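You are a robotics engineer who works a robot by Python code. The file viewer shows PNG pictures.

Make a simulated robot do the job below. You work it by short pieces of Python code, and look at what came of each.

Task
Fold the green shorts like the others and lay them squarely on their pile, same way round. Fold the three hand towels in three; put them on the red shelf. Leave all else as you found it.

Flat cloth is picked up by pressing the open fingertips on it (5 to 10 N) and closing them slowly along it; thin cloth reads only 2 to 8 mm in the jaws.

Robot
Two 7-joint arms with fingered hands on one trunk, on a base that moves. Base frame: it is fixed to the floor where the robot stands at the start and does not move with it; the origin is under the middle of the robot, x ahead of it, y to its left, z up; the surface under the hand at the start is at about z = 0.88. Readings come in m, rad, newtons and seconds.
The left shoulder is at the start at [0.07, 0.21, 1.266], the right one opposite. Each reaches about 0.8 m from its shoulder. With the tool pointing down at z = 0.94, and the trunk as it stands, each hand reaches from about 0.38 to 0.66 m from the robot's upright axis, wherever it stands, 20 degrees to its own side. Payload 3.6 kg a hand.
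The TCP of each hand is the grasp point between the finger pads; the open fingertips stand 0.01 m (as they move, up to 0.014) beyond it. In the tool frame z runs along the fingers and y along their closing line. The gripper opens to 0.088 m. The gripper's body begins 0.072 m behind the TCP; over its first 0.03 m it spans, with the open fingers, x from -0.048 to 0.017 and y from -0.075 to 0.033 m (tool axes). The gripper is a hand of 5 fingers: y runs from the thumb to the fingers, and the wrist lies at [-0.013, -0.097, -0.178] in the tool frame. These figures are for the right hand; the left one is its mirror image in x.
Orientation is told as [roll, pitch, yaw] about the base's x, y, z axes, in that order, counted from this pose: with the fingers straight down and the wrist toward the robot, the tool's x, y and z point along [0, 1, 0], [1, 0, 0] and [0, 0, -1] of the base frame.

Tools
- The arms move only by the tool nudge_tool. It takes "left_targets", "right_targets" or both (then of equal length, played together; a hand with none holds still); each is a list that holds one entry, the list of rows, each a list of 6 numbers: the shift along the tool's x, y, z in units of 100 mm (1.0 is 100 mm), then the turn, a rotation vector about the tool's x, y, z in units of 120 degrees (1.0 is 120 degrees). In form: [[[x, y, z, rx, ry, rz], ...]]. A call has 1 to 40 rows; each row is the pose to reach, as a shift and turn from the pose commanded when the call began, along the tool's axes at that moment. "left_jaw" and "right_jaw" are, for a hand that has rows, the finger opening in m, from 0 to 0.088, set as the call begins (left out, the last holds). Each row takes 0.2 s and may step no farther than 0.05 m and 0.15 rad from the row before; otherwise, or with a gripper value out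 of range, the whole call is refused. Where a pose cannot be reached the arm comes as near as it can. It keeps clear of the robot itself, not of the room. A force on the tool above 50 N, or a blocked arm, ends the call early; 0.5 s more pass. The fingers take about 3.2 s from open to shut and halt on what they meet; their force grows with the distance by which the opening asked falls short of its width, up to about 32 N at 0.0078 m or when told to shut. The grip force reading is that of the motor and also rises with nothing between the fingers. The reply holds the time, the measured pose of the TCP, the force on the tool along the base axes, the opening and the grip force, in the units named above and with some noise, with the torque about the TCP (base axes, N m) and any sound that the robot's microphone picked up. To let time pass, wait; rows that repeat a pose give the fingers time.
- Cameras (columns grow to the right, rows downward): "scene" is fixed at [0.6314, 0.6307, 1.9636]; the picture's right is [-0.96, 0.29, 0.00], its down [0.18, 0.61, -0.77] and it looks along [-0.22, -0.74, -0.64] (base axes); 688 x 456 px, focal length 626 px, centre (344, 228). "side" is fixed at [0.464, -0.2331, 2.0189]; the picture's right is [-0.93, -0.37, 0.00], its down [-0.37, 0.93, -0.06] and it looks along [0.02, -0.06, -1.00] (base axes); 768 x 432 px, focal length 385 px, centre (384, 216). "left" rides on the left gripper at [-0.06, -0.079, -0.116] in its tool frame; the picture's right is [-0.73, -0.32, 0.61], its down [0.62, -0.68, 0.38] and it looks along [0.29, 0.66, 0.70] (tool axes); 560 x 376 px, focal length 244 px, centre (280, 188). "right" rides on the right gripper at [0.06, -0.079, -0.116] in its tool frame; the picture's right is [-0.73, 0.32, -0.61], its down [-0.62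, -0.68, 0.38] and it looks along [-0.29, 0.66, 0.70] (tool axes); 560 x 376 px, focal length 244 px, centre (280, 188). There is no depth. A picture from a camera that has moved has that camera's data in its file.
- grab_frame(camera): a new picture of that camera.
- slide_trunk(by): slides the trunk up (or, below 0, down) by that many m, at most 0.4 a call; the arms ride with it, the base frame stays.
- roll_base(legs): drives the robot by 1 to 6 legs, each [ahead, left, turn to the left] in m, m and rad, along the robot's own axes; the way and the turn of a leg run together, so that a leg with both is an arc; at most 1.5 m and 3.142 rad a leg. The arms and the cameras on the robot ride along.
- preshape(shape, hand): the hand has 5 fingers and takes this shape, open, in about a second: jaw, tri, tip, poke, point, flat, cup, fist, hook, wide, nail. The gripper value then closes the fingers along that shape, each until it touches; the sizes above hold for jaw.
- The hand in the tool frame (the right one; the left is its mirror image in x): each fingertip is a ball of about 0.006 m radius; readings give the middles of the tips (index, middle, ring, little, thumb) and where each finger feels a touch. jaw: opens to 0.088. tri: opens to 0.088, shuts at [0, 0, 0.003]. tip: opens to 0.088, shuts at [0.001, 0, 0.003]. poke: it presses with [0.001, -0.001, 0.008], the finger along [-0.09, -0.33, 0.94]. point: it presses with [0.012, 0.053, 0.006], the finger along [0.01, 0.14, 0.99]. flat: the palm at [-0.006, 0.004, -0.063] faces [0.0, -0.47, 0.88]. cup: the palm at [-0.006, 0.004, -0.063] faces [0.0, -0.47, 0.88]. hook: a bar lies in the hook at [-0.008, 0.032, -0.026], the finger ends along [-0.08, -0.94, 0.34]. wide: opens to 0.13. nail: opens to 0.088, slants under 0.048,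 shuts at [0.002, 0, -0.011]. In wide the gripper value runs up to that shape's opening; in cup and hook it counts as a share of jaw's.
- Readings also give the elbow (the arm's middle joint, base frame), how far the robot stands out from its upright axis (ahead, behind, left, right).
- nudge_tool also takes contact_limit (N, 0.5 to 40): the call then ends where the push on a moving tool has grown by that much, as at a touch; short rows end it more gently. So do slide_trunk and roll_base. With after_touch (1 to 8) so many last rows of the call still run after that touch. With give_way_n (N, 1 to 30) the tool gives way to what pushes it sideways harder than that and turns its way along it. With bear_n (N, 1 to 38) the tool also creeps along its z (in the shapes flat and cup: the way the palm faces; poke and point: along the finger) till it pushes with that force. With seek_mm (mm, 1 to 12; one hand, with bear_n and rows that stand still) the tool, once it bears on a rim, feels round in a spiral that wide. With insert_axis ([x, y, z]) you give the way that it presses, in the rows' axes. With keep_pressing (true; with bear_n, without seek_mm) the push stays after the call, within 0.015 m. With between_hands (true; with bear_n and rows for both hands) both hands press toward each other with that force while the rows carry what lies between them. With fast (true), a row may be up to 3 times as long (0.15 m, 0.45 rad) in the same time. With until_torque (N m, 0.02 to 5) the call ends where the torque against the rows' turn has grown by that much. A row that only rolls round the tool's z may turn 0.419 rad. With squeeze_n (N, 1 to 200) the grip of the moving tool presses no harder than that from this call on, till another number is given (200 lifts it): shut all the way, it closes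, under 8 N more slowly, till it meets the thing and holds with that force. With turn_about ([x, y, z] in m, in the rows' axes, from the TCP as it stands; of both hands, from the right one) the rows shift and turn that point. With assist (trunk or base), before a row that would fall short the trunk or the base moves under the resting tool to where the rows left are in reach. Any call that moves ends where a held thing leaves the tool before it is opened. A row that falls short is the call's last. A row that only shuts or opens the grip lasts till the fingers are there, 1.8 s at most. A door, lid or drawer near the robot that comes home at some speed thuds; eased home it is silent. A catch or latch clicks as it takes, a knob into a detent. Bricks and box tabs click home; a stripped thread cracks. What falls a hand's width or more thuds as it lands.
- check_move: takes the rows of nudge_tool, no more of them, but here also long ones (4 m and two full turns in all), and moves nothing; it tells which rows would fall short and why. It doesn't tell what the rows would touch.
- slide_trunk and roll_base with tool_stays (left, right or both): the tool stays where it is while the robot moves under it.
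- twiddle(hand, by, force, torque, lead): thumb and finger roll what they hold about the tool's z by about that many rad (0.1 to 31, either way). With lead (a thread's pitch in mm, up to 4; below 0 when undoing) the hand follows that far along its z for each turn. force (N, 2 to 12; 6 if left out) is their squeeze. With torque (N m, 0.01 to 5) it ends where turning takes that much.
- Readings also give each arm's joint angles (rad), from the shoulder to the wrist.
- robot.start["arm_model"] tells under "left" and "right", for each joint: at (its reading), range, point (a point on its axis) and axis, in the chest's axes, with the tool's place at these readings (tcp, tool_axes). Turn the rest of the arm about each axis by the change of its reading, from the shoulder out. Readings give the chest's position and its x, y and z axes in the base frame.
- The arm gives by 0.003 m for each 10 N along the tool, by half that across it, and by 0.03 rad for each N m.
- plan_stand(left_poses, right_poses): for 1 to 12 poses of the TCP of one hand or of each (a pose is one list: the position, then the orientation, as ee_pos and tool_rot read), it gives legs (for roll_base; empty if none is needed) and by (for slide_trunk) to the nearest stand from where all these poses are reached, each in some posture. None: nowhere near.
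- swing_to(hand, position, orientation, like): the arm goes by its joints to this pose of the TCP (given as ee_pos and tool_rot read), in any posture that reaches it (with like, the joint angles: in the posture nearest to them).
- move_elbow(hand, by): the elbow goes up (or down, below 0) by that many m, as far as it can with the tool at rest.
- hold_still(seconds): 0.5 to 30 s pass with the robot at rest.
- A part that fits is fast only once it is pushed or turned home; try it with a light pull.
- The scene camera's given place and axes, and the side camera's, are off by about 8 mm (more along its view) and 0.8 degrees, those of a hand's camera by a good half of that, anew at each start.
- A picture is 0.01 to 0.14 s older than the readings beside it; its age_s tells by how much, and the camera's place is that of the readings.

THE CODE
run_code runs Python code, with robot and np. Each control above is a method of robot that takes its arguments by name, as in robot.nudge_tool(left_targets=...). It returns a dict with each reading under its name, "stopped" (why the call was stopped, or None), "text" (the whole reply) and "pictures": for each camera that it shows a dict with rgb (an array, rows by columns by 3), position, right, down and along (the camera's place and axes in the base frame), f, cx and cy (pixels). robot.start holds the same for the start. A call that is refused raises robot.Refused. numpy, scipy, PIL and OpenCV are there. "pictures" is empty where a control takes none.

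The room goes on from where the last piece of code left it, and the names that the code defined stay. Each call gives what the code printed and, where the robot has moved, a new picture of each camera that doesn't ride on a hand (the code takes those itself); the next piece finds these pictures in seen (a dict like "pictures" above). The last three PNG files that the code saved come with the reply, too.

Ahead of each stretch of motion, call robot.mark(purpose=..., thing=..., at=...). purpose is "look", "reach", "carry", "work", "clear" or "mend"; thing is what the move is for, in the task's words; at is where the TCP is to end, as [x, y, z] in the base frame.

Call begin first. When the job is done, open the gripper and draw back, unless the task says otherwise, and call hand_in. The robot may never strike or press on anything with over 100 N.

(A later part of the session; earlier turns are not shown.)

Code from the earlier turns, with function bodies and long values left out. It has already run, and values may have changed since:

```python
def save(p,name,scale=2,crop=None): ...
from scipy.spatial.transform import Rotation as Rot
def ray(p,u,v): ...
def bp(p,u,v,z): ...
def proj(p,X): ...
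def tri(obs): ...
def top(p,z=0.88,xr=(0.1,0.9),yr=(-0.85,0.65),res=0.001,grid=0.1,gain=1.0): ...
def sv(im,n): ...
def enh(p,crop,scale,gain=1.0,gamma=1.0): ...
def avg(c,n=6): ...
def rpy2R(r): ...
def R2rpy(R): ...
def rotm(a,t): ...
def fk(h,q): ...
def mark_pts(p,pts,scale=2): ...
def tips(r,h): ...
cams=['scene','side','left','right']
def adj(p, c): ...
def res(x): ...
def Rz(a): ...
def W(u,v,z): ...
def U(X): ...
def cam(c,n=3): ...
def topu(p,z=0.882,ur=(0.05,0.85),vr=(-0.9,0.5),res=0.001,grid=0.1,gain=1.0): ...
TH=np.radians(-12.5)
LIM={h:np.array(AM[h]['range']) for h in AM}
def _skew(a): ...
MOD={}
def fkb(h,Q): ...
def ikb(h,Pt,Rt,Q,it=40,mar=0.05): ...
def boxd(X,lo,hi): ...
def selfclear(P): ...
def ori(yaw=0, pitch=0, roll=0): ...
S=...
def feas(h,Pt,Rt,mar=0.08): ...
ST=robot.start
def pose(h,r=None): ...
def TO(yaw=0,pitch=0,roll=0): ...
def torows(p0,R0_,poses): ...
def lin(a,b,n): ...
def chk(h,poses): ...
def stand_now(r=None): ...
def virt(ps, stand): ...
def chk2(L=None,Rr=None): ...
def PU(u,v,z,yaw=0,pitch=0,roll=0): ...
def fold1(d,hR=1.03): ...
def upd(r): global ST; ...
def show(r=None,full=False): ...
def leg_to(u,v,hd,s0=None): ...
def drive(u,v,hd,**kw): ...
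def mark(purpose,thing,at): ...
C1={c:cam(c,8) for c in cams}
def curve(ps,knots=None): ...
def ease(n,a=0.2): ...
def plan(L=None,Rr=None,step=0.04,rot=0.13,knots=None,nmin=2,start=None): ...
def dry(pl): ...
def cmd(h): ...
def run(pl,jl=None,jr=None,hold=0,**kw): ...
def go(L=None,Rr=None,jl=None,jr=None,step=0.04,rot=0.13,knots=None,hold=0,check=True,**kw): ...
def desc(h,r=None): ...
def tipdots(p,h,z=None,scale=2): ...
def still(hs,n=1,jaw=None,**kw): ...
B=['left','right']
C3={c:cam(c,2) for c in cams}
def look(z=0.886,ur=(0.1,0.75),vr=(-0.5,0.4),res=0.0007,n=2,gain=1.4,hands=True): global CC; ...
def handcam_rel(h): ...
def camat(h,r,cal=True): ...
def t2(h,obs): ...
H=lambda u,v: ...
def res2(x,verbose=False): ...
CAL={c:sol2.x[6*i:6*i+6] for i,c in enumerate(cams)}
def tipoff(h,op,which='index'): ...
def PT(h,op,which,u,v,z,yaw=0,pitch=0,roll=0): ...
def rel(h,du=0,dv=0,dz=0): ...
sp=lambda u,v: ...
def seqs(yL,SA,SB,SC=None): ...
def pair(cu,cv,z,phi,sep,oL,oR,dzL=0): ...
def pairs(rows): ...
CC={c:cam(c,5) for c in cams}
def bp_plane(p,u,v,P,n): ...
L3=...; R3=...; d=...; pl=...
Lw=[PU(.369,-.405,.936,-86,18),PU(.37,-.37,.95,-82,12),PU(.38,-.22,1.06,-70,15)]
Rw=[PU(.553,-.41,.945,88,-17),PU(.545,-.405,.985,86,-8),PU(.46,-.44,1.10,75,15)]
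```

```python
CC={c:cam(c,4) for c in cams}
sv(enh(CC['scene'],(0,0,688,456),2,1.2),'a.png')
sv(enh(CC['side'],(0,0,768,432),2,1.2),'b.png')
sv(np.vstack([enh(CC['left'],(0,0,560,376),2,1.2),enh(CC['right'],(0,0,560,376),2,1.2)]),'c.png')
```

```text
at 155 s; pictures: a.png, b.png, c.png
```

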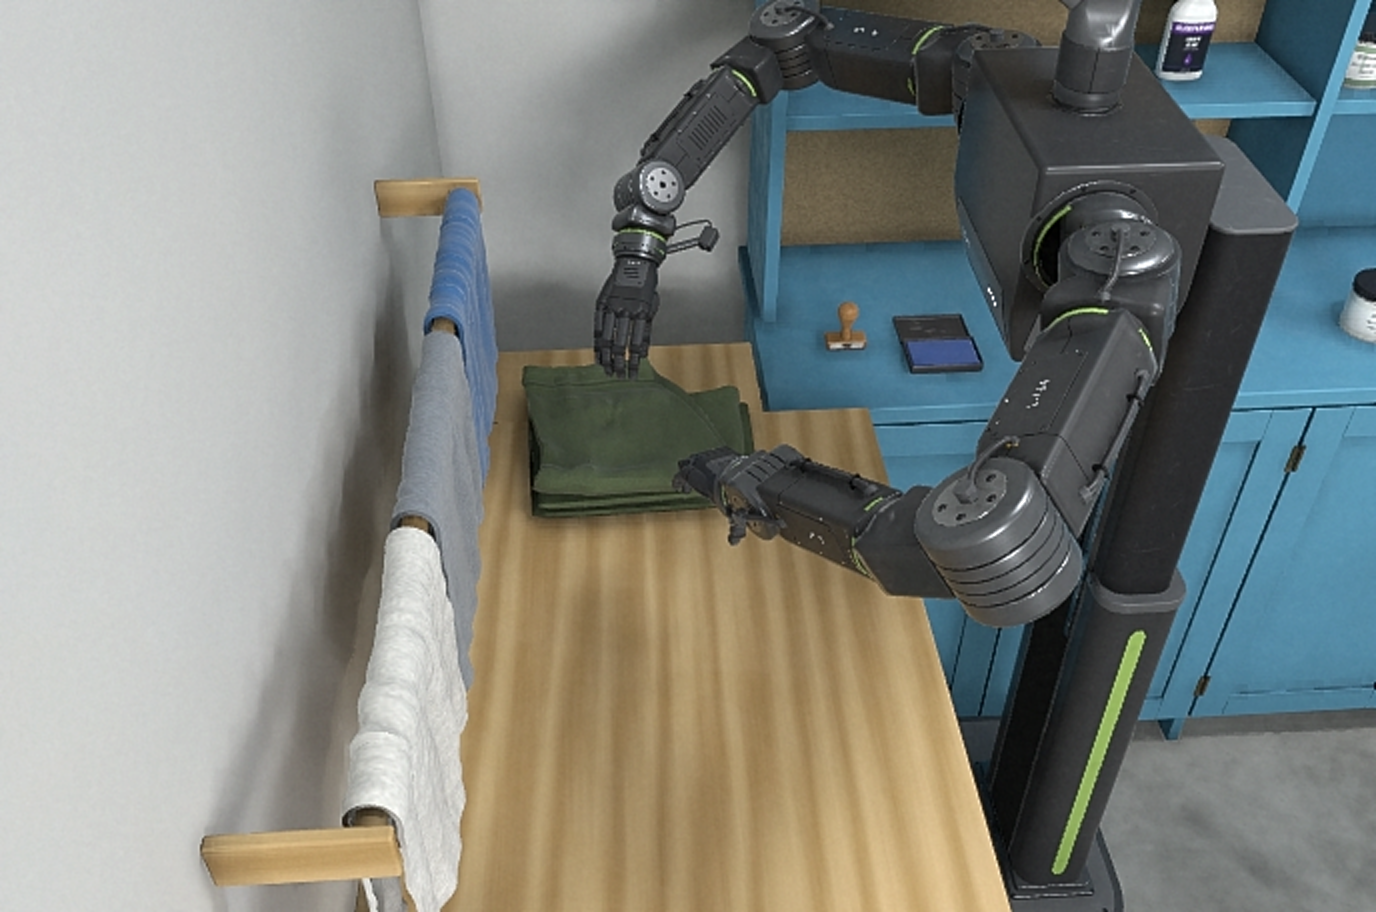

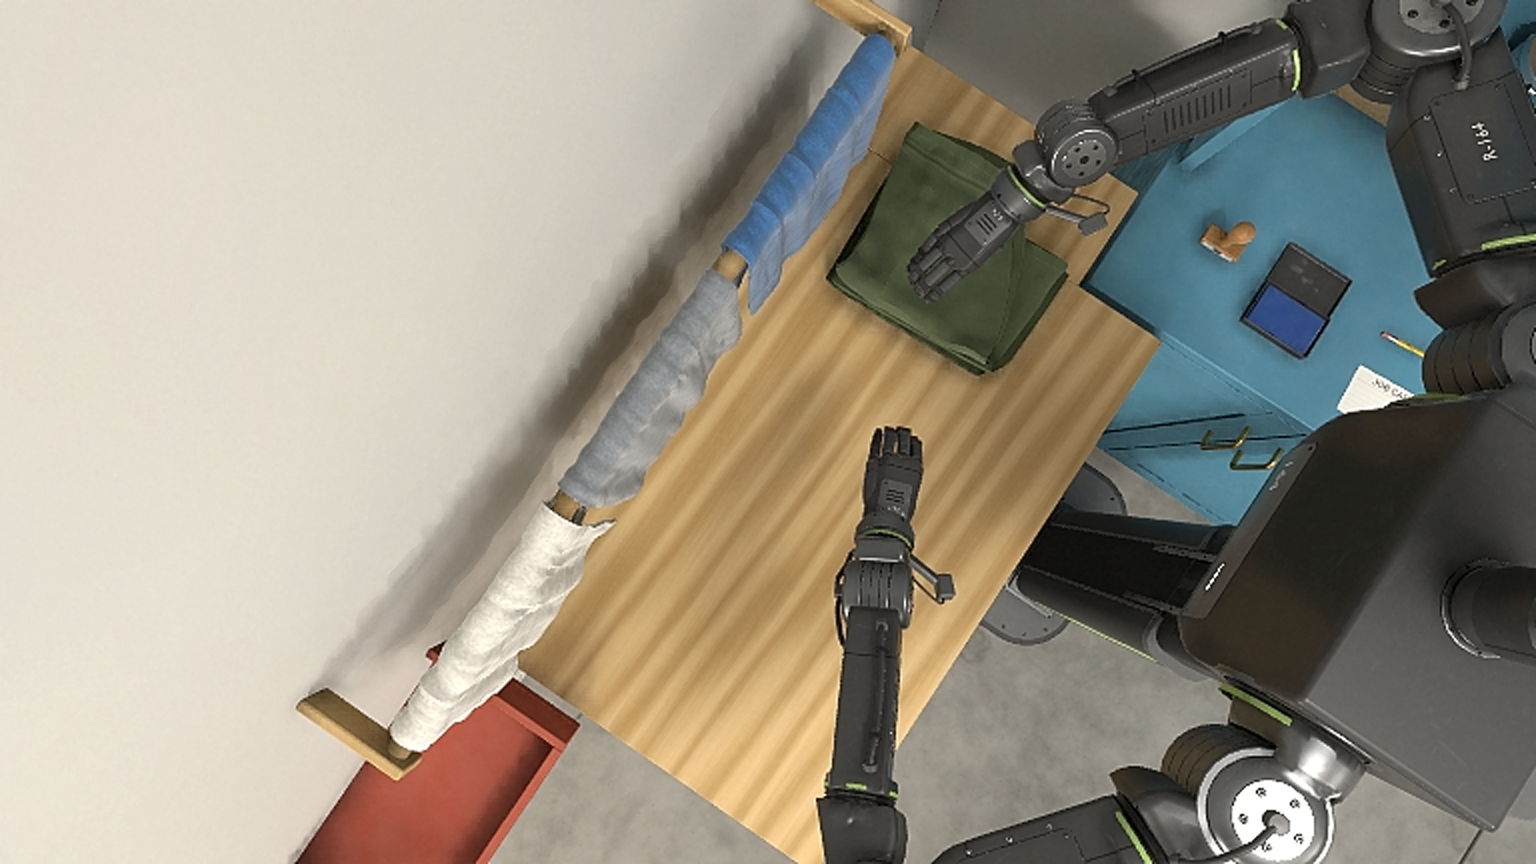

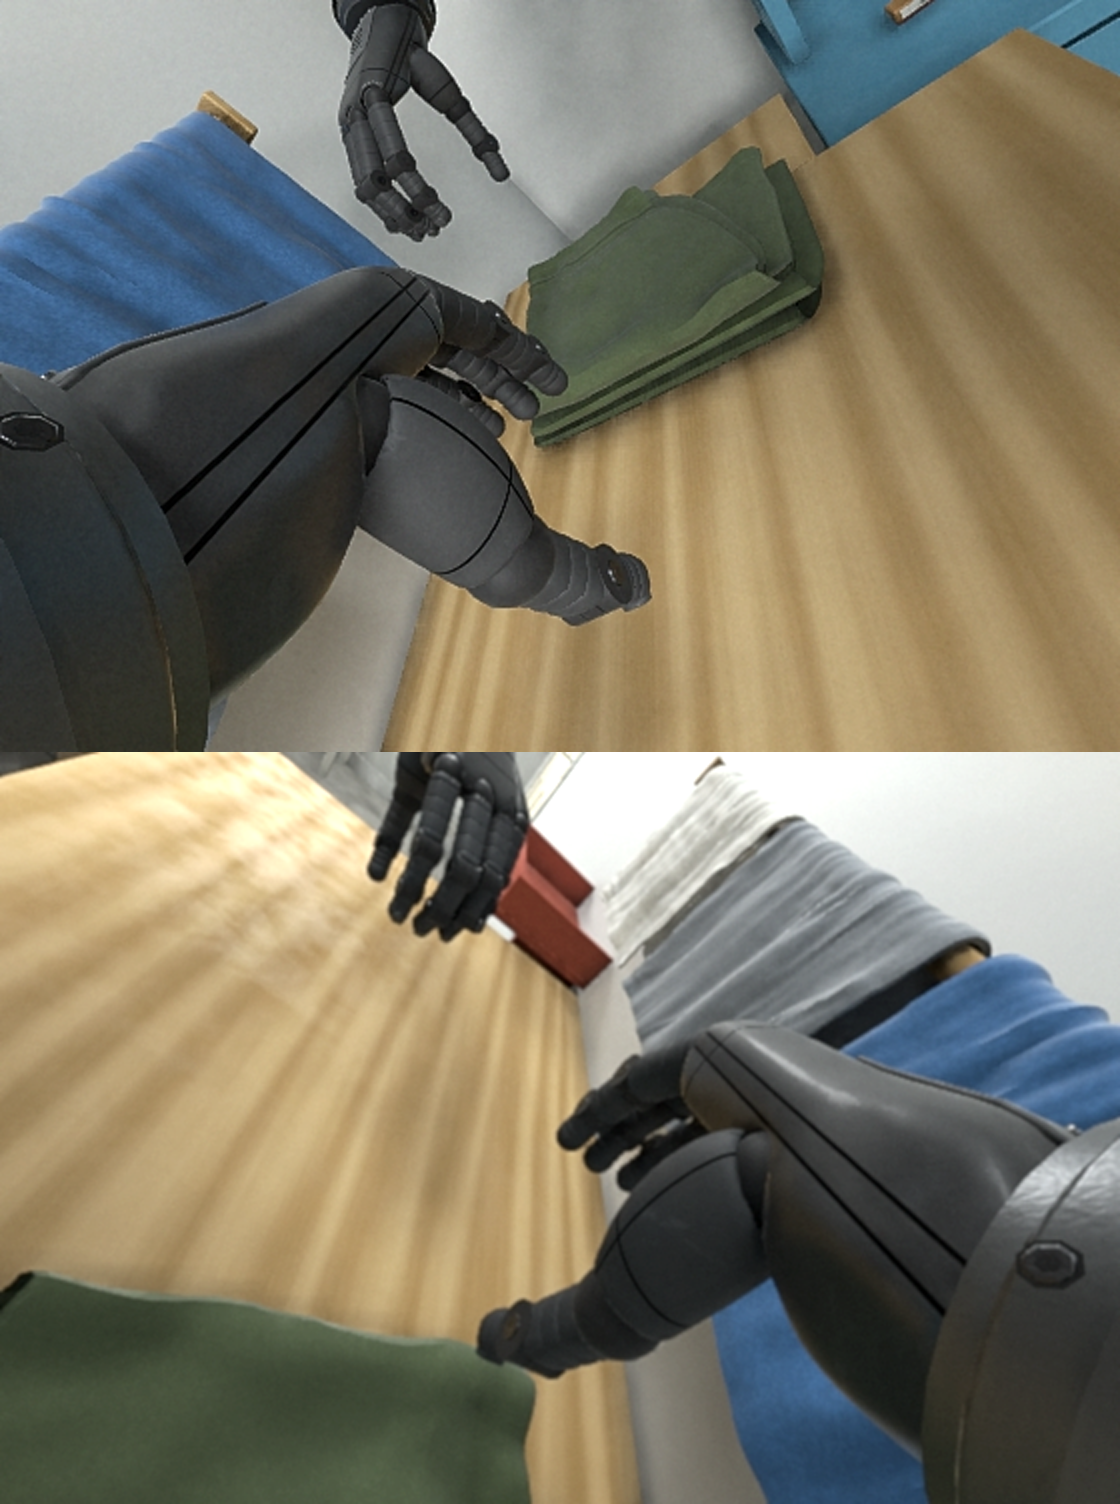

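```python
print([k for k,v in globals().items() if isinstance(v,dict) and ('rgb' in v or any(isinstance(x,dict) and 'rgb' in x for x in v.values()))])
sv(enh(CC['side'],(130,300,310,432),7,1.3),'a.png')
sv(enh(CC['right'],(225,0,345,135),8,1.0),'b.png')
P0=robot.start['pictures']
sv(np.vstack([enh(P0['left'],(0,0,560,376),2,1.1),enh(P0['right'],(0,0,560,376),2,1.0)]),'c.png')
```

```text
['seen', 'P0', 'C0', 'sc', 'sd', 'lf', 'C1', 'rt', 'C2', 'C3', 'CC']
at 155 s; pictures: a.png, b.png, c.png
```

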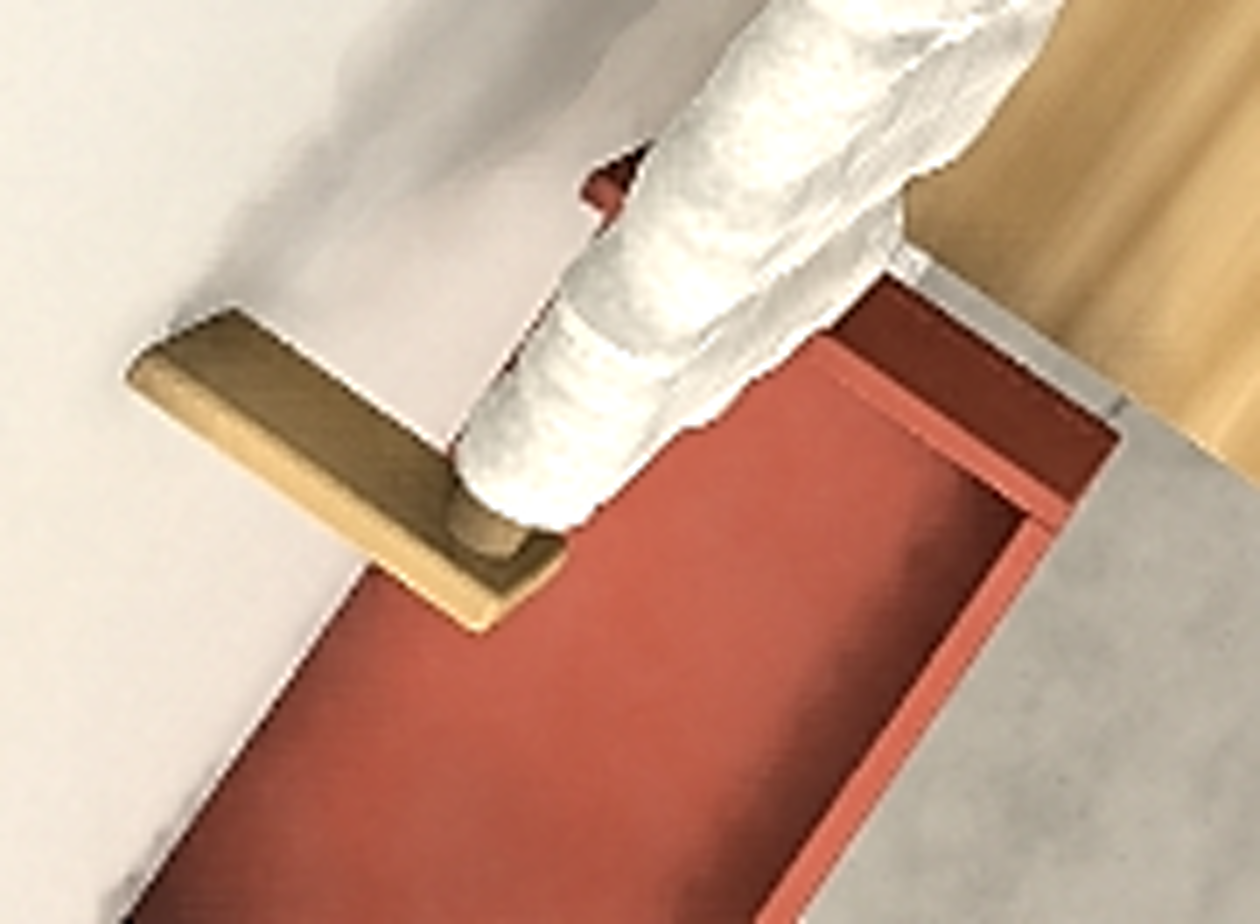

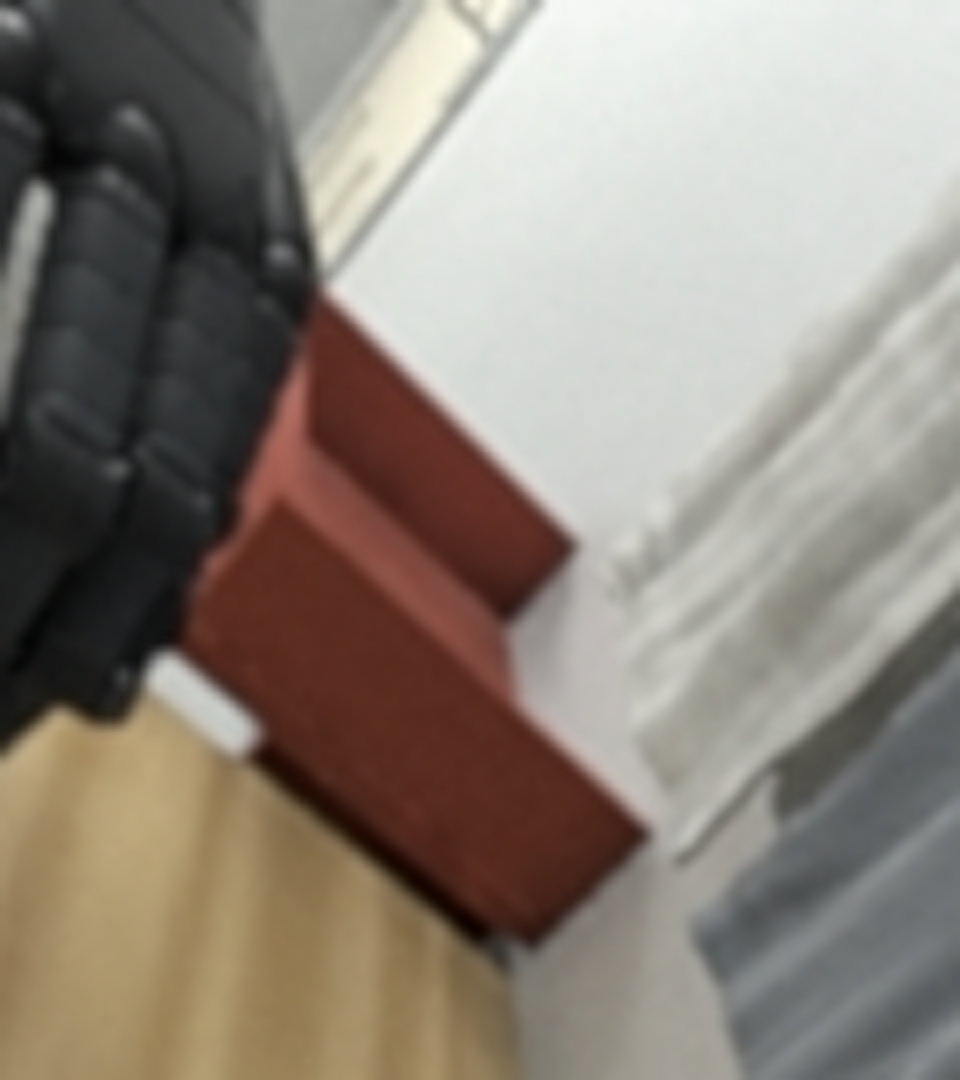

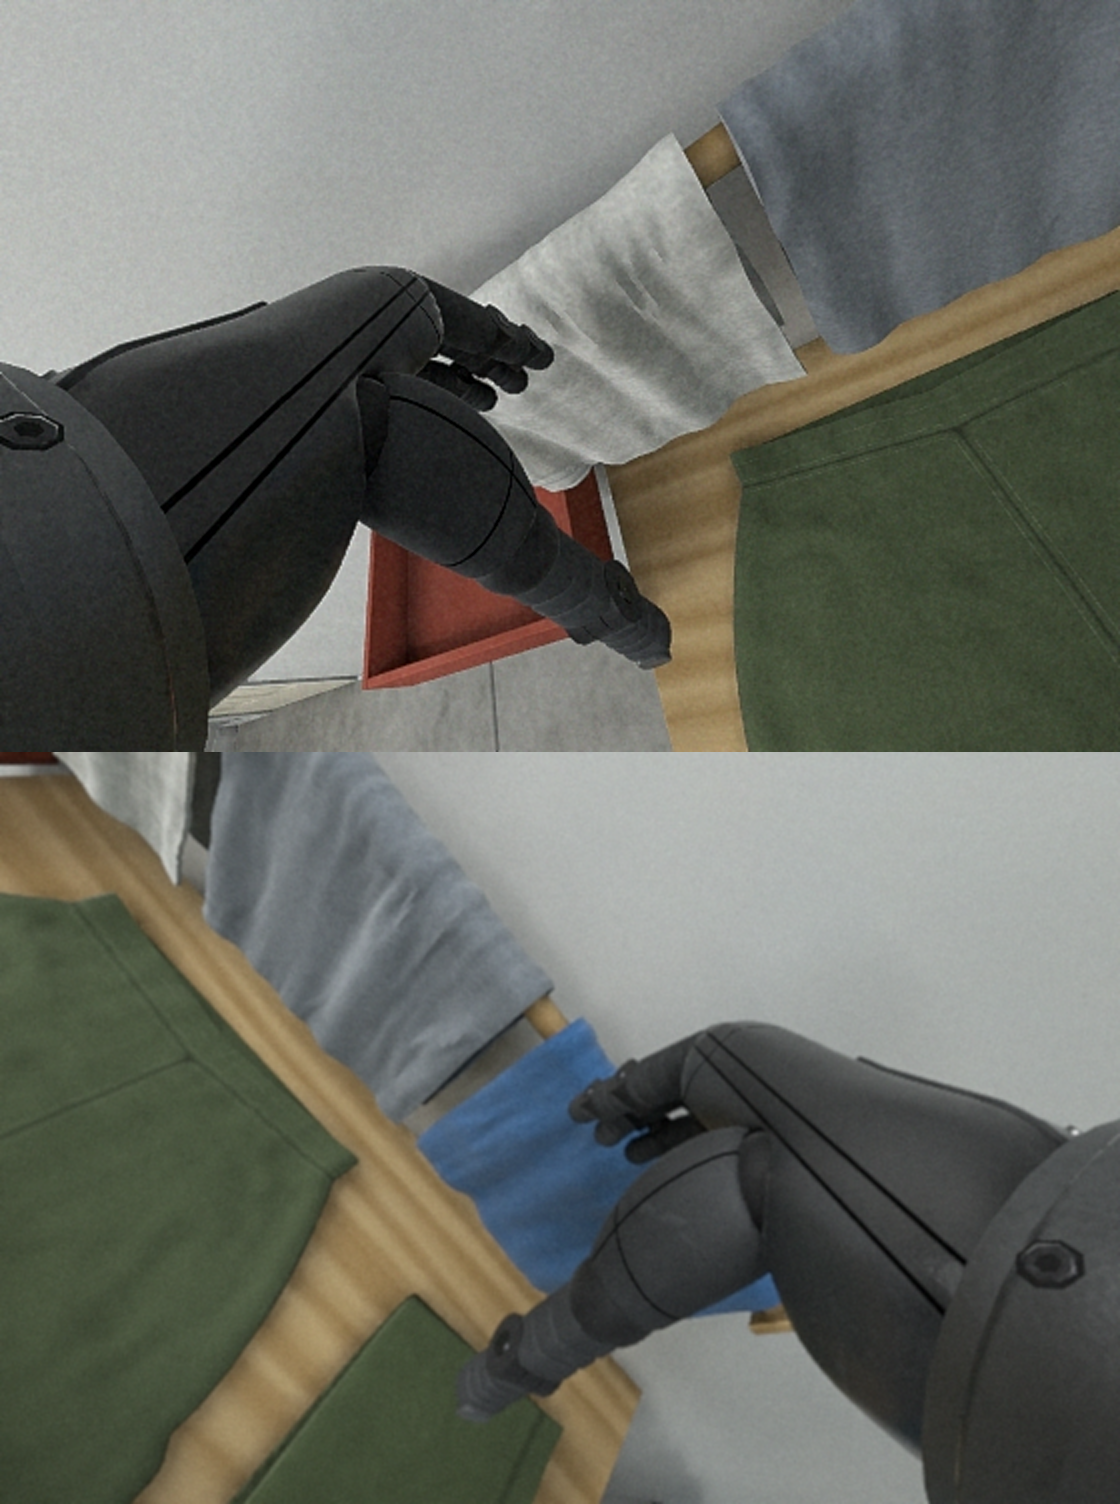

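```python
sd_=CC['side'];rt_=CC['right'];lf0=adj(P0['left'],CAL['left']);rt0=adj(P0['right'],CAL['right'])
S7=lambda x,y:(sd_,130+x/7-0.5,300+y/7-0.5)
R8=lambda x,y:(rt_,225+x/8-0.5,y/8-0.5)
L2=lambda x,y:(lf0,x/2-0.5,y/2-0.5)
for n,o in [('Rwall top back',[S7(597,173),R8(650,832)]),('Rwall top front',[S7(1072,506),R8(280,495)]),('Rwall bot front',[S7(1120,436),R8(180,640)]),('Lwall top front',[L2(363,688),R8(322,285)])]:
    X,e=tri(o);print(n,U(X).round(3),np.round(e,4))
for n,o in [('R top back',R8(650,832)),('R bot back',R8(535,945)),('L top back',R8(575,545)),('L floor back',R8(505,625)),('floor/wall 2',R8(520,700)),('side floor/wall',S7(370,565)),('side floor/wall',S7(130,915))]:
    for uw in (0.755,0.765):
        print(n,uw,U(bp_plane(*o,W(uw,0,0),W(1,0,0))).round(3))
for n,o in [('front inner',S7(1025,513)),('front outer',S7(1062,528)),('front inner2',S7(755,920)),('front outer2',S7(800,920))]:
    print(n,[U(bp(*o,z)).round(3) for z in (0.95,0.97,0.99)])
sv(enh(lf0,(160,210,340,360),6,1.5),'a.png')
for k in ['C1','C2','C3']: print(k,list(globals()[k].keys()))
sv(np.vstack([np.hstack([enh(globals()[k][c],(0,0,560,376),1.2,1.1) for c in ['left','right']]) for k in ['C1','C2','C3'] if 'left' in globals()[k]]),'b.png')
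```

```text
Rwall top back [0.755 0.327 0.973] [0.0049 0.0049]
Rwall top front [0.534 0.327 0.972] [0.0026 0.0026]
Rwall bot front [0.537 0.324 0.9  ] [0.0016 0.0016]
Lwall top front [0.541 0.701 0.974] [0.0081 0.0081]
R top back 0.755 [0.755 0.34  0.97 ]
R top back 0.765 [0.765 0.363 0.964]
R bot back 0.755 [0.755 0.34  0.893]
R bot back 0.765 [0.765 0.363 0.885]
L top back 0.755 [0.755 0.725 0.967]
L top back 0.765 [0.765 0.758 0.961]
L floor back 0.755 [0.755 0.722 0.905]
L floor back 0.765 [0.765 0.755 0.898]
floor/wall 2 0.755 [0.755 0.604 0.908]
floor/wall 2 0.765 [0.765 0.634 0.9  ]
side floor/wall 0.755 [0.755 0.516 0.937]
side floor/wall 0.765 [0.765 0.542 0.894]
side floor/wall 0.755 [0.755 0.677 0.939]
side floor/wall 0.765 [0.765 0.709 0.896]
front inner [array([0.551, 0.349, 0.95 ]), array([0.55, 0.34, 0.97]), array([0.549, 0.331, 0.99 ])]
front outer [array([0.535, 0.345, 0.95 ]), array([0.535, 0.337, 0.97 ]), array([0.534, 0.328, 0.99 ])]
front inner2 [array([0.55 , 0.534, 0.95 ]), array([0.549, 0.522, 0.97 ]), array([0.548, 0.509, 0.99 ])]
front outer2 [array([0.535, 0.524, 0.95 ]), array([0.535, 0.512, 0.97 ]), array([0.534, 0.5  , 0.99 ])]
C1 ['scene', 'side', 'left', 'right']
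C2 ['scene', 'side', 'left', 'right']
C3 ['scene', 'side', 'left', 'right']
at 155 s; pictures: a.png, b.png
```

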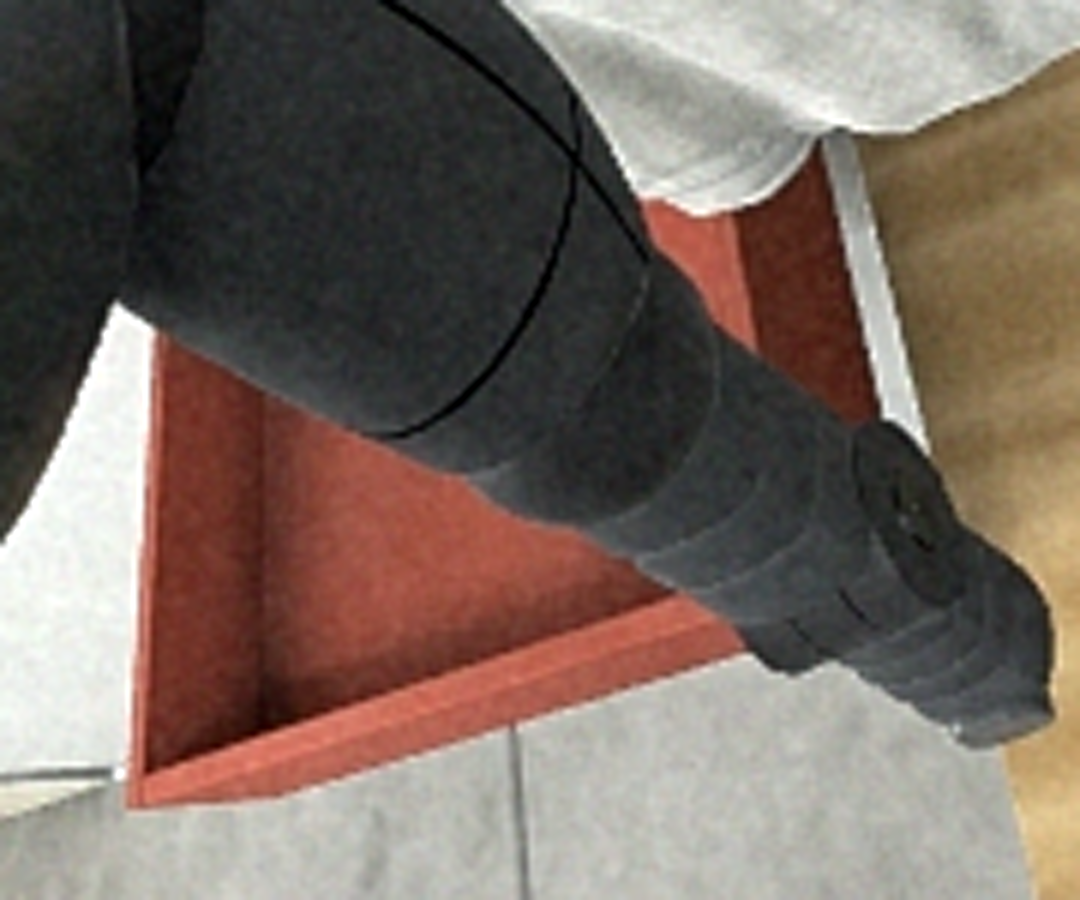

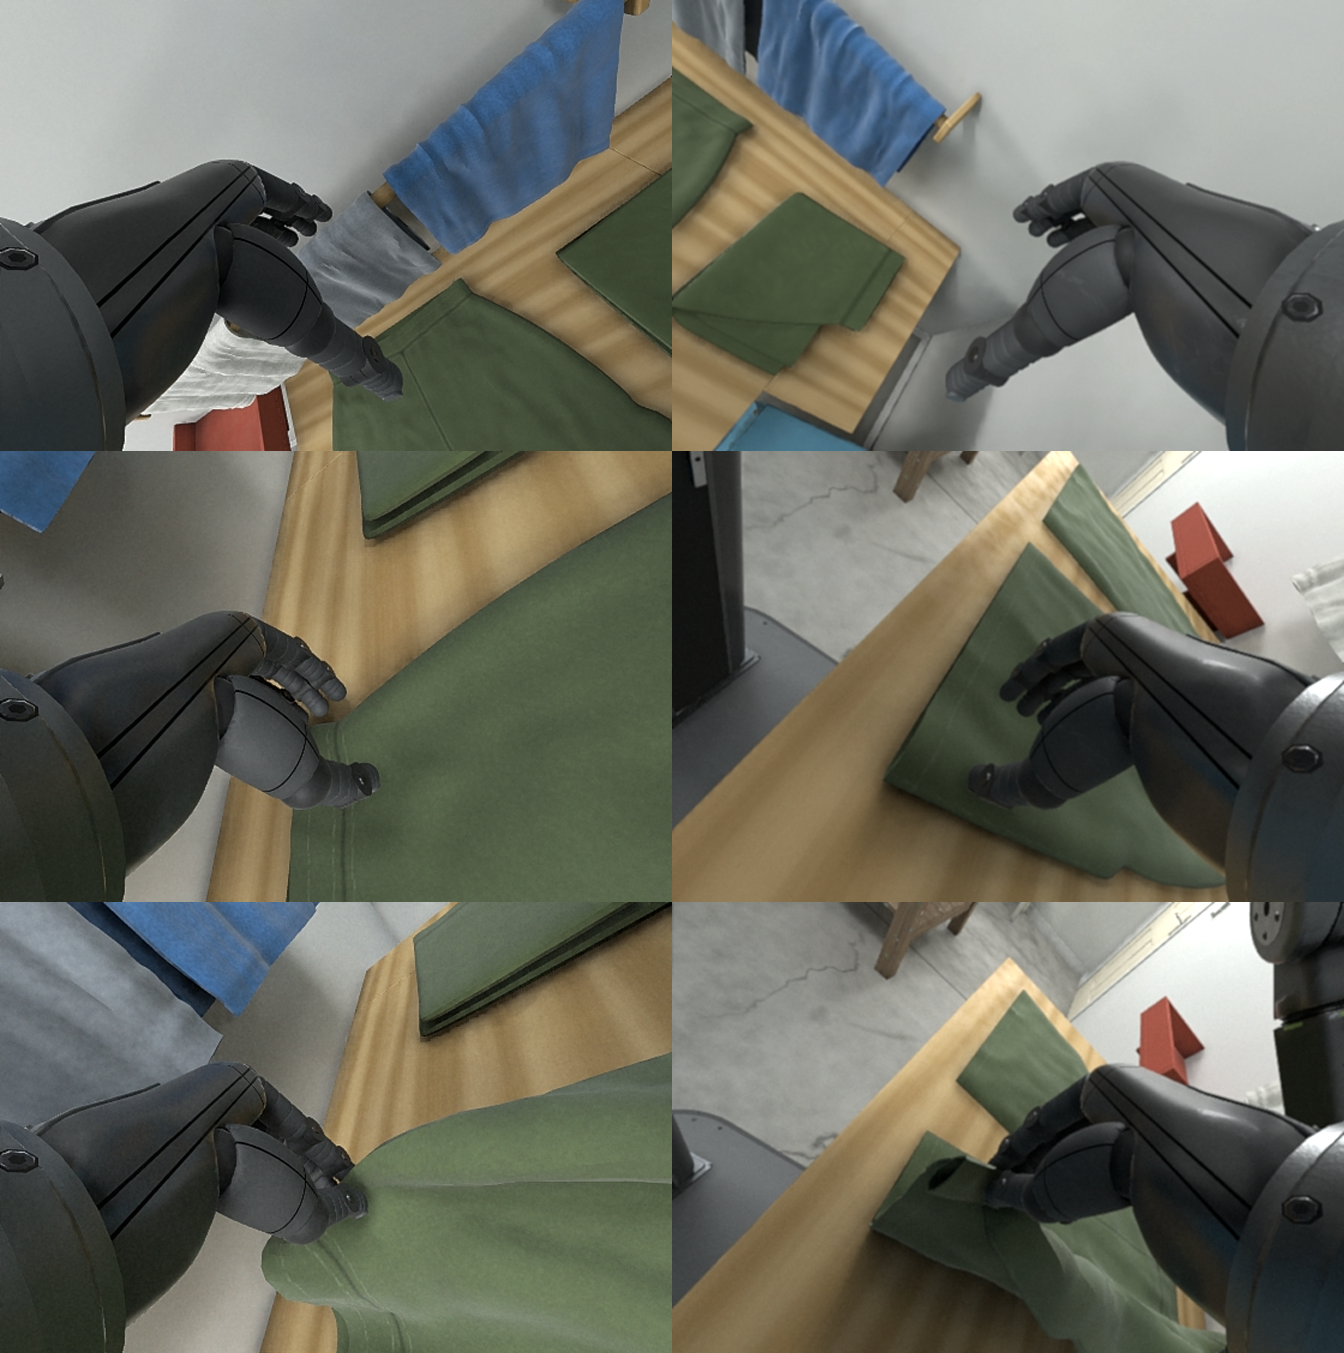

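```python
def UP(h,a,b,c=0):
    # palm-up family: a = turn about v (0 points up, 90 forward, 180 down); b = inward angle; c = extra turn about vertical (inward +)
    s=1 if h=='right' else -1
    a,b=np.radians([a,b]);y=np.array([np.cos(a),0,-np.sin(a)]);n=np.array([np.sin(a),0,np.cos(a)])
    z=np.cos(b)*n+np.sin(b)*np.array([0,s,0]);x=np.cross(y,z)
    return Rz(TH)@Rz(np.radians(s*c))@np.array([x,y,z]).T
print(LIM)
print({k:ST[k] for k in ST if 'chest' in k or 'trunk' in k or 'stands' in k})
for k in ['C0','C1','C2','C3']: print(k,np.round(globals()[k]['side']['position'],4))
print(CC['side']['position'],S.shape)
```

```text
{'left': array([[-1.15192,  2.96706],
       [-0.40143,  2.56563],
       [-2.56563,  2.56563],
       [ 0.03491,  2.51327],
       [-2.86234,  2.86234],
       [-1.41372,  1.41372],
       [-3.00197,  3.00197]]), 'right': array([[-1.15192,  2.96706],
       [-0.40143,  2.56563],
       [-2.56563,  2.56563],
       [ 0.03491,  2.51327],
       [-2.86234,  2.86234],
       [-1.41372,  1.41372],
       [-3.00197,  3.00197]])}
{'trunk travel left (down, up)': [-0.926, 0.014], 'stands out': [0.54, 0.27, 0.54, 0.51], 'chest position': [-0.0915, -0.3169, 1.3888], 'chest axes': [[0.9741, -0.2262, -0.0027], [0.2262, 0.9741, -0.0001], [0.0026, -0.0005, 1.0]]}
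C0 [ 0.4627 -0.23    2.0158]
C1 [ 0.4627 -0.23    2.0158]
C2 [ 0.4627 -0.23    2.0158]
C3 [ 0.4627 -0.23    2.0158]
[ 0.46067118 -0.23173685  2.0192598 ] (7, 7)
at 155 s; pictures: none, as the robot has not moved
```

```python
print(MOD['right']['pts'][0],MOD['right']['pts'][1],S.round(2))
rng=np.random.default_rng(0)
def seeds(h,n=24):
    lo,hi=LIM[h][:,0],LIM[h][:,1]
    Q=lo+(hi-lo)*rng.uniform(0.15,0.85,(n,7));Q[:,0]=rng.uniform(-0.3,1.4,n);Q[:,1]=rng.uniform(0,1.2,n);Q[:,3]=rng.uniform(1,2.2,n);Q[:,2]=rng.uniform(-1.8,0.6,n);return Q
SD=seeds('right')
def sols(h,p,Rc,mar=0.08):
    k=len(SD);Q,err,P=ikb(h,np.tile(p,(k,1)),np.tile(Rc,(k,1,1)),SD,it=60,mar=mar)
    ok=(err<0.002)&(selfclear(P)>0);return Q[ok],P[ok]
Rt=Rz(-TH)
for x,z in [(0.65,-0.30),(0.55,-0.30),(0.42,-0.30),(0.42,-0.42)]:
    print('x',x,'z',z)
    for b in (20,35,50,65):
        row=[]
        for a in (30,45,60,90,120,150):
            Q,P=sols('right',np.array([x,-0.11,z]),Rt@UP('right',a,b))
            if len(Q):
                m=np.minimum(Q-LIM['right'][:,0],LIM['right'][:,1]-Q).min(1);row.append(f'{len(Q):2d}/{m.max():.2f}')
            else: row.append('   -   ')
        print('  b',b,row)
Q,P=sols('right',np.array([0.62,-0.11,-0.3]),Rt@UP('right',55,45));print(np.c_[Q,P[:,3]].round(2))
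```

```text
[ 0.0677 -0.1405  0.0005] [ 0.06769912 -0.2084      0.00060022] [[ 0.3  0.6  0.   1.3  0.  -0.8  0. ]
 [ 0.3  1.2  0.   1.6  1.3 -0.8  0. ]
 [ 0.5  2.   0.   1.8  2.1 -1.1  0.2]
 [ 1.2  0.5 -1.   1.3  1.  -0.8  0.5]
 [ 2.4  0.3 -2.   1.5  1.8 -1.2  1.2]
 [ 0.5  1.  -0.6  1.5  1.5 -0.8  1.5]
 [ 0.5  1.  -0.6  1.5  1.5 -0.8 -1.5]]
x 0.65 z -0.3
  b 20 ['22/0.54', '24/0.81', '19/0.92', '22/0.77', '20/0.62', '12/0.13']
  b 35 ['24/0.59', '24/0.93', '24/1.05', '24/0.59', '13/0.70', '   -   ']
  b 50 ['24/0.65', '24/0.86', '24/1.04', '23/1.00', '19/0.58', '   -   ']
  b 65 ['24/0.67', '24/0.81', '22/1.00', '23/0.76', '19/0.30', '   -   ']
x 0.55 z -0.3
  b 20 ['10/0.63', '16/0.84', '15/0.72', '13/0.52', '17/0.61', '18/0.35']
  b 35 ['12/0.65', '20/0.91', '22/0.73', '19/0.58', '18/0.69', '18/0.40']
  b 50 ['21/0.74', '22/0.91', '22/0.77', '23/0.69', '15/0.74', '19/0.33']
  b 65 ['24/0.74', '24/0.93', '24/0.85', '22/0.86', '19/0.55', '18/0.12']
x 0.42 z -0.3
  b 20 ['10/0.65', '12/0.60', '14/0.39', '13/0.13', '15/0.18', '16/0.47']
  b 35 ['12/0.76', '18/0.56', '20/0.38', '20/0.17', '17/0.23', '17/0.53']
  b 50 ['17/0.70', '21/0.53', '22/0.39', '23/0.25', '17/0.35', '21/0.40']
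  b 65 ['21/0.64', '23/0.51', '23/0.43', '22/0.38', '19/0.52', '19/0.33']
x 0.42 z -0.42
  b 20 ['10/0.26', ' 9/0.62', '12/0.84', '14/0.52', '17/0.46', '17/0.51']
  b 35 [' 8/0.41', '11/0.68', '18/0.86', '20/0.55', '19/0.52', '18/0.62']
  b 50 [' 8/0.54', '19/0.71', '21/0.85', '21/0.62', '22/0.65', '19/0.53']
  b 65 ['22/0.70', '22/0.76', '23/0.86', '24/0.74', '21/0.83', '19/0.40']
[[ 0.82  0.73 -1.42  1.44  1.64  0.3   2.17  0.25 -0.39 -0.17]
 [ 0.24 -0.17  0.27  1.44 -2.07  0.88 -1.77  0.17 -0.16 -0.29]
 [ 0.47  0.6  -0.85  1.44 -0.68  0.03 -2.13  0.21 -0.36 -0.23]
 [ 0.5   0.62 -0.9   1.44 -2.76 -0.03 -0.03  0.21 -0.37 -0.22]
 [ 0.21  0.01  0.04  1.44 -1.94  0.7  -1.65  0.16 -0.21 -0.29]
 [ 0.38  0.52 -0.67  1.44 -1.46  0.14 -1.48  0.19 -0.35 -0.25]
 [ 0.47  0.6  -0.83  1.44 -0.85  0.04 -1.97  0.2  -0.36 -0.23]
 [ 0.47  0.6  -0.83  1.44 -0.86  0.04 -1.97  0.2  -0.36 -0.23]
 [ 0.41  0.55 -0.73  1.44 -1.35  0.1  -1.54  0.2  -0.35 -0.24]
 [ 0.49  0.62 -0.89  1.44  0.13  0.03 -2.92  0.21 -0.37 -0.22]
 [ 0.38  0.52 -0.67  1.44 -1.46  0.14 -1.48  0.19 -0.35 -0.25]
 [ 0.56  0.65 -1.    1.44  1.25  0.08  2.32  0.22 -0.38 -0.21]
 [ 0.23  0.21 -0.2   1.44 -1.79  0.5  -1.54  0.16 -0.27 -0.29]
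 [ 0.27  0.34 -0.36  1.44  1.44 -0.36  1.65  0.17 -0.3  -0.27]
 [ 0.49  0.61 -0.88  1.44 -0.13  0.03 -2.66  0.21 -0.37 -0.22]
 [ 0.49  0.62 -0.89  1.44  0.09  0.03 -2.88  0.21 -0.37 -0.22]
 [ 0.22  0.14 -0.11  1.44  1.3  -0.57  1.56  0.16 -0.25 -0.29]
 [ 0.45  0.58 -0.8   1.44 -1.12  0.06 -1.72  0.2  -0.36 -0.23]
 [ 0.27  0.35 -0.39  1.44  1.46 -0.35  1.66  0.17 -0.3  -0.27]
 [ 0.45  0.58 -0.8   1.44 -1.13  0.06 -1.72  0.2  -0.36 -0.23]
 [ 0.44  0.57 -0.78  1.44 -1.23  0.07 -1.64  0.2  -0.36 -0.23]
 [ 0.85  0.73 -1.47  1.44 -1.48 -0.32 -0.97  0.26 -0.39 -0.16]
 [ 0.22 -0.08  0.15  1.44  1.14 -0.79  1.43  0.16 -0.19 -0.29]
 [ 0.51  0.62 -0.91  1.44  0.59  0.03  2.92  0.21 -0.37 -0.22]]
at 155 s; pictures: none, as the robot has not moved
```

```python
a=np.hstack([enh(lf0,(360,90,560,200),3,1.6),enh(rt0,(60,30,260,140),3,1.6)])
b=np.hstack([enh(rt0,(120,110,320,220),3,1.6),enh(C1['left'],(260,150,460,260),3,1.4)])
c=np.hstack([enh(C3['left'],(80,40,280,150),3,1.4),enh(CC['right'],(270,70,470,180),3,1.0)])
sv(np.vstack([a,b,c]),'a.png')
sv(enh(CC['side'],(260,100,410,290),6,1.4),'b.png')
sv(enh(CC['scene'],(170,130,290,380),4,1.4),'c.png')
```

```text
at 155 s; pictures: a.png, b.png, c.png
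```

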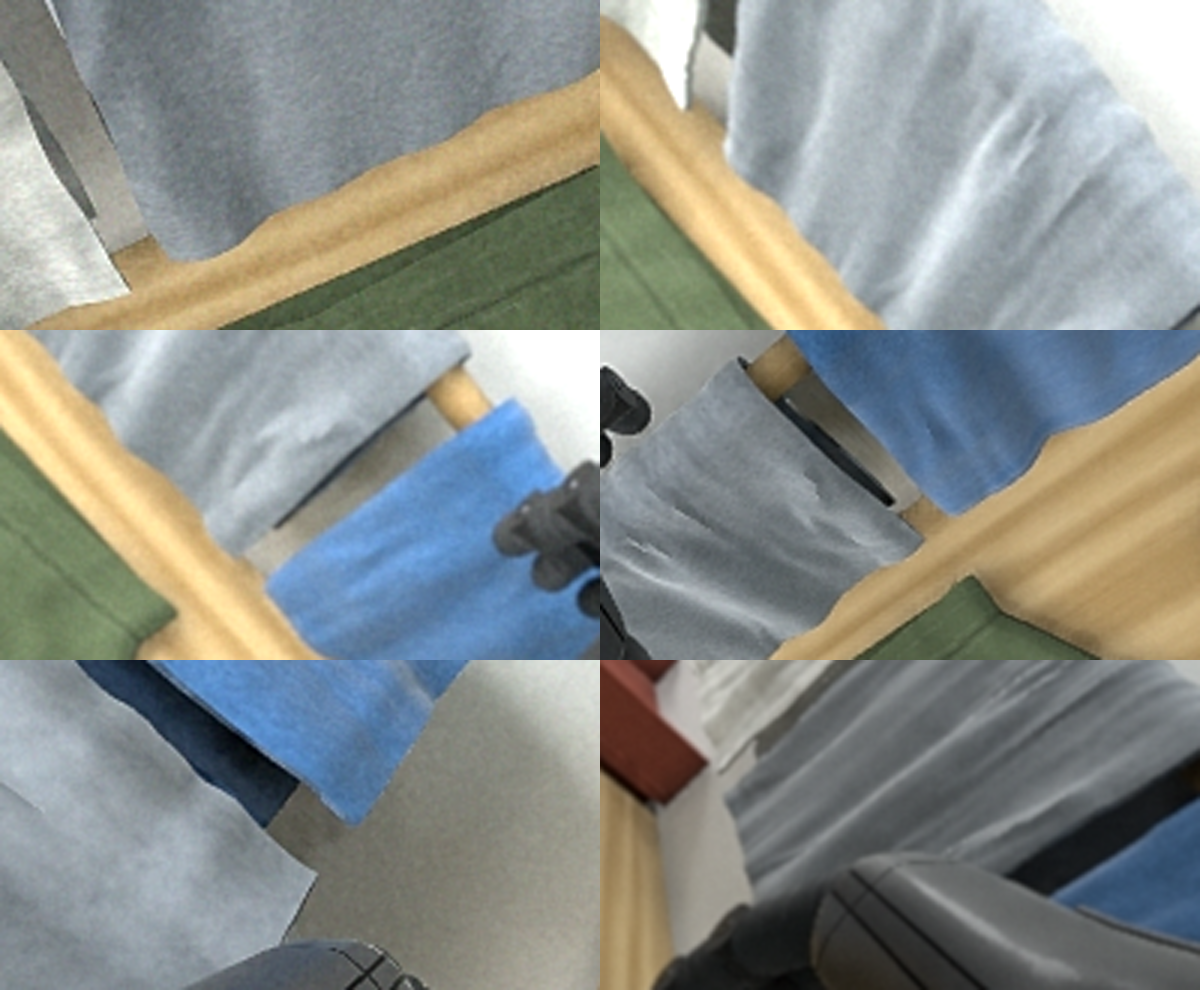

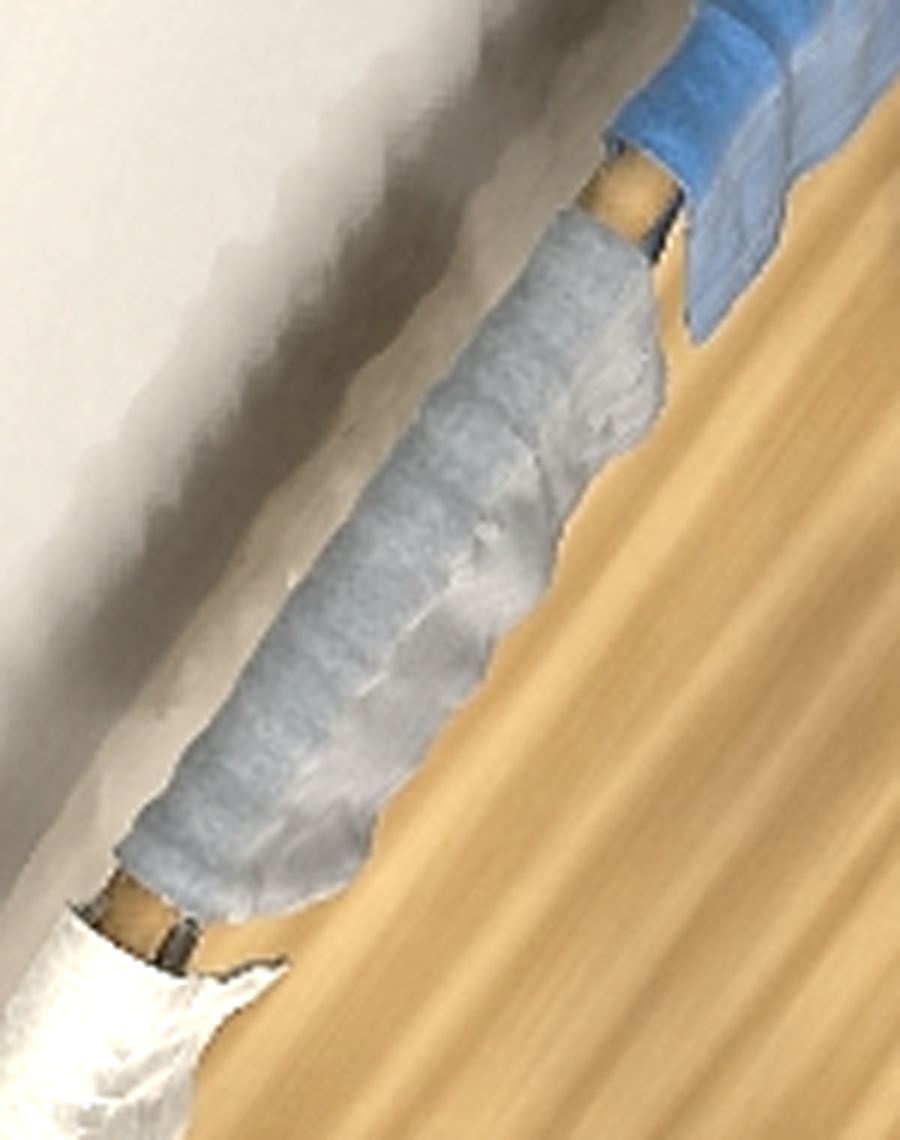

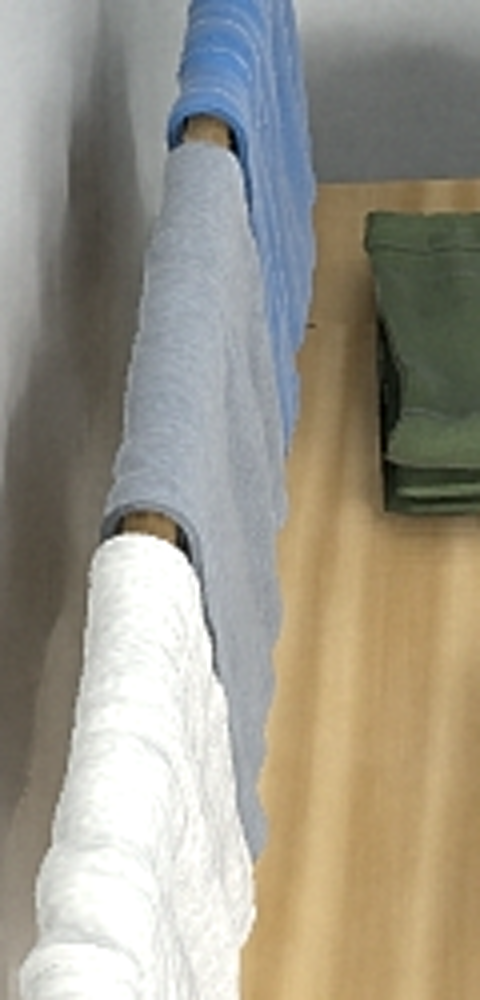

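```python
def Z(p,x0,y0,s,ox=0,oy=0): return lambda x,y:(p,x0+(x-ox)/s-0.5,y0+(y-oy)/s-0.5)
A1=Z(lf0,360,90,3);A2=Z(rt0,60,30,3,600,0);B1=Z(rt0,120,110,3,0,330);B2=Z(C1['left'],260,150,3,600,330);D1=Z(C3['left'],80,40,3,0,660);D2=Z(CC['right'],270,70,3,600,660);SS=Z(CC['side'],260,100,6)
for n,o in [('grey front R',[B1(233,558),B2(926,542),D1(318,874),SS(668,392)]),('grey back R',[B1(277,527),B2(893,505)]),('grey front L',[A1(166,257),A2(724,148),D2(724,798)]),
            ('blue front L',[B1(265,588),B2(953,515),D1(358,824),SS(698,347)]),('white front R',[A1(130,290),A2(686,108),D2(720,773),SS(290,963)]),('white back R',[A1(97,218),D2(760,757)])]:
    X,e=tri(o);print(n,U(X).round(3),np.round(e,4))
for xy in [(668,392),(655,425),(625,452),(595,470),(565,530),(548,590),(497,640),(485,680),(420,765),(378,820),(370,860),(340,893),(270,917),(215,918)]:
    print(U(bp(*SS(*xy),1.055)).round(3),end=' ')
```

```text
grey front R [ 0.638 -0.253  1.052] [0.0033 0.001  0.0009 0.0029]
grey back R [ 0.665 -0.253  1.07 ] [0.0001 0.0001]
grey front L [0.644 0.009 1.042] [0.0051 0.0037 0.0021]
blue front L [ 0.64  -0.279  1.052] [0.0013 0.0018 0.0002 0.0006]
white front R [0.636 0.032 1.049] [0.0016 0.0014 0.002  0.0014]
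white back R [0.654 0.03  1.084] [0.0082 0.0082]
[ 0.639 -0.255  1.055] [ 0.636 -0.241  1.055] [ 0.64  -0.224  1.055] [ 0.646 -0.211  1.055] [ 0.643 -0.183  1.055] [ 0.634 -0.158  1.055] [ 0.64  -0.129  1.055] [ 0.635 -0.112  1.055] [ 0.638 -0.067  1.055] [ 0.639 -0.039  1.055] [ 0.633 -0.023  1.055] [ 0.635 -0.005  1.055] [0.654 0.02  1.055] [0.673 0.033 1.055]
at 155 s; pictures: none, as the robot has not moved
```

```python
def PUP(h,u,v,z,a,b,c=0): return (W(u,v,z),UP(h,a,b,c))
def turnpath(Ra,Rb,long=False,n=4):
    rv=Rot.from_matrix(Rb@Ra.T).as_rotvec();t=np.linalg.norm(rv)
    if long: rv=rv/t*(t-2*np.pi)
    return [Rot.from_rotvec(rv*k/n).as_matrix()@Ra for k in range(1,n+1)],U(rv/np.linalg.norm(rv)),np.degrees(np.linalg.norm(rv))
for h in B:
    for lg in (False,True):
        Rs,ax,t=turnpath(pose(h)[1],UP(h,45,40),lg);print(h,lg,ax.round(2),round(t),[ (U(R[:,2]).round(2).tolist(),U(R[:,1]).round(2).tolist()) for R in Rs[:3]])
```

```text
left False [-0.65  0.67  0.37] 168 [([-0.2, -0.68, -0.7], [0.71, -0.6, 0.38]), ([-0.2, -0.96, -0.19], [0.96, -0.23, 0.16]), ([0.1, -0.95, 0.31], [0.96, 0.01, -0.28])]
left True [ 0.65 -0.67 -0.37] 192 [([0.6, 0.14, -0.79], [-0.0, -0.98, -0.18]), ([0.95, 0.19, -0.23], [-0.03, -0.73, -0.69]), ([0.93, -0.15, 0.33], [0.28, -0.31, -0.91])]
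right False [ 0.62  0.69 -0.38] 170 [([-0.25, 0.67, -0.7], [0.66, 0.64, 0.39]), ([-0.24, 0.95, -0.17], [0.95, 0.27, 0.18]), ([0.08, 0.94, 0.33], [0.96, 0.01, -0.26])]
right True [-0.62 -0.69  0.38] 190 [([0.58, -0.13, -0.8], [-0.07, 0.97, -0.21]), ([0.95, -0.16, -0.26], [-0.07, 0.7, -0.71]), ([0.93, 0.16, 0.31], [0.26, 0.28, -0.92])]
at 155 s; pictures: none, as the robot has not moved
```

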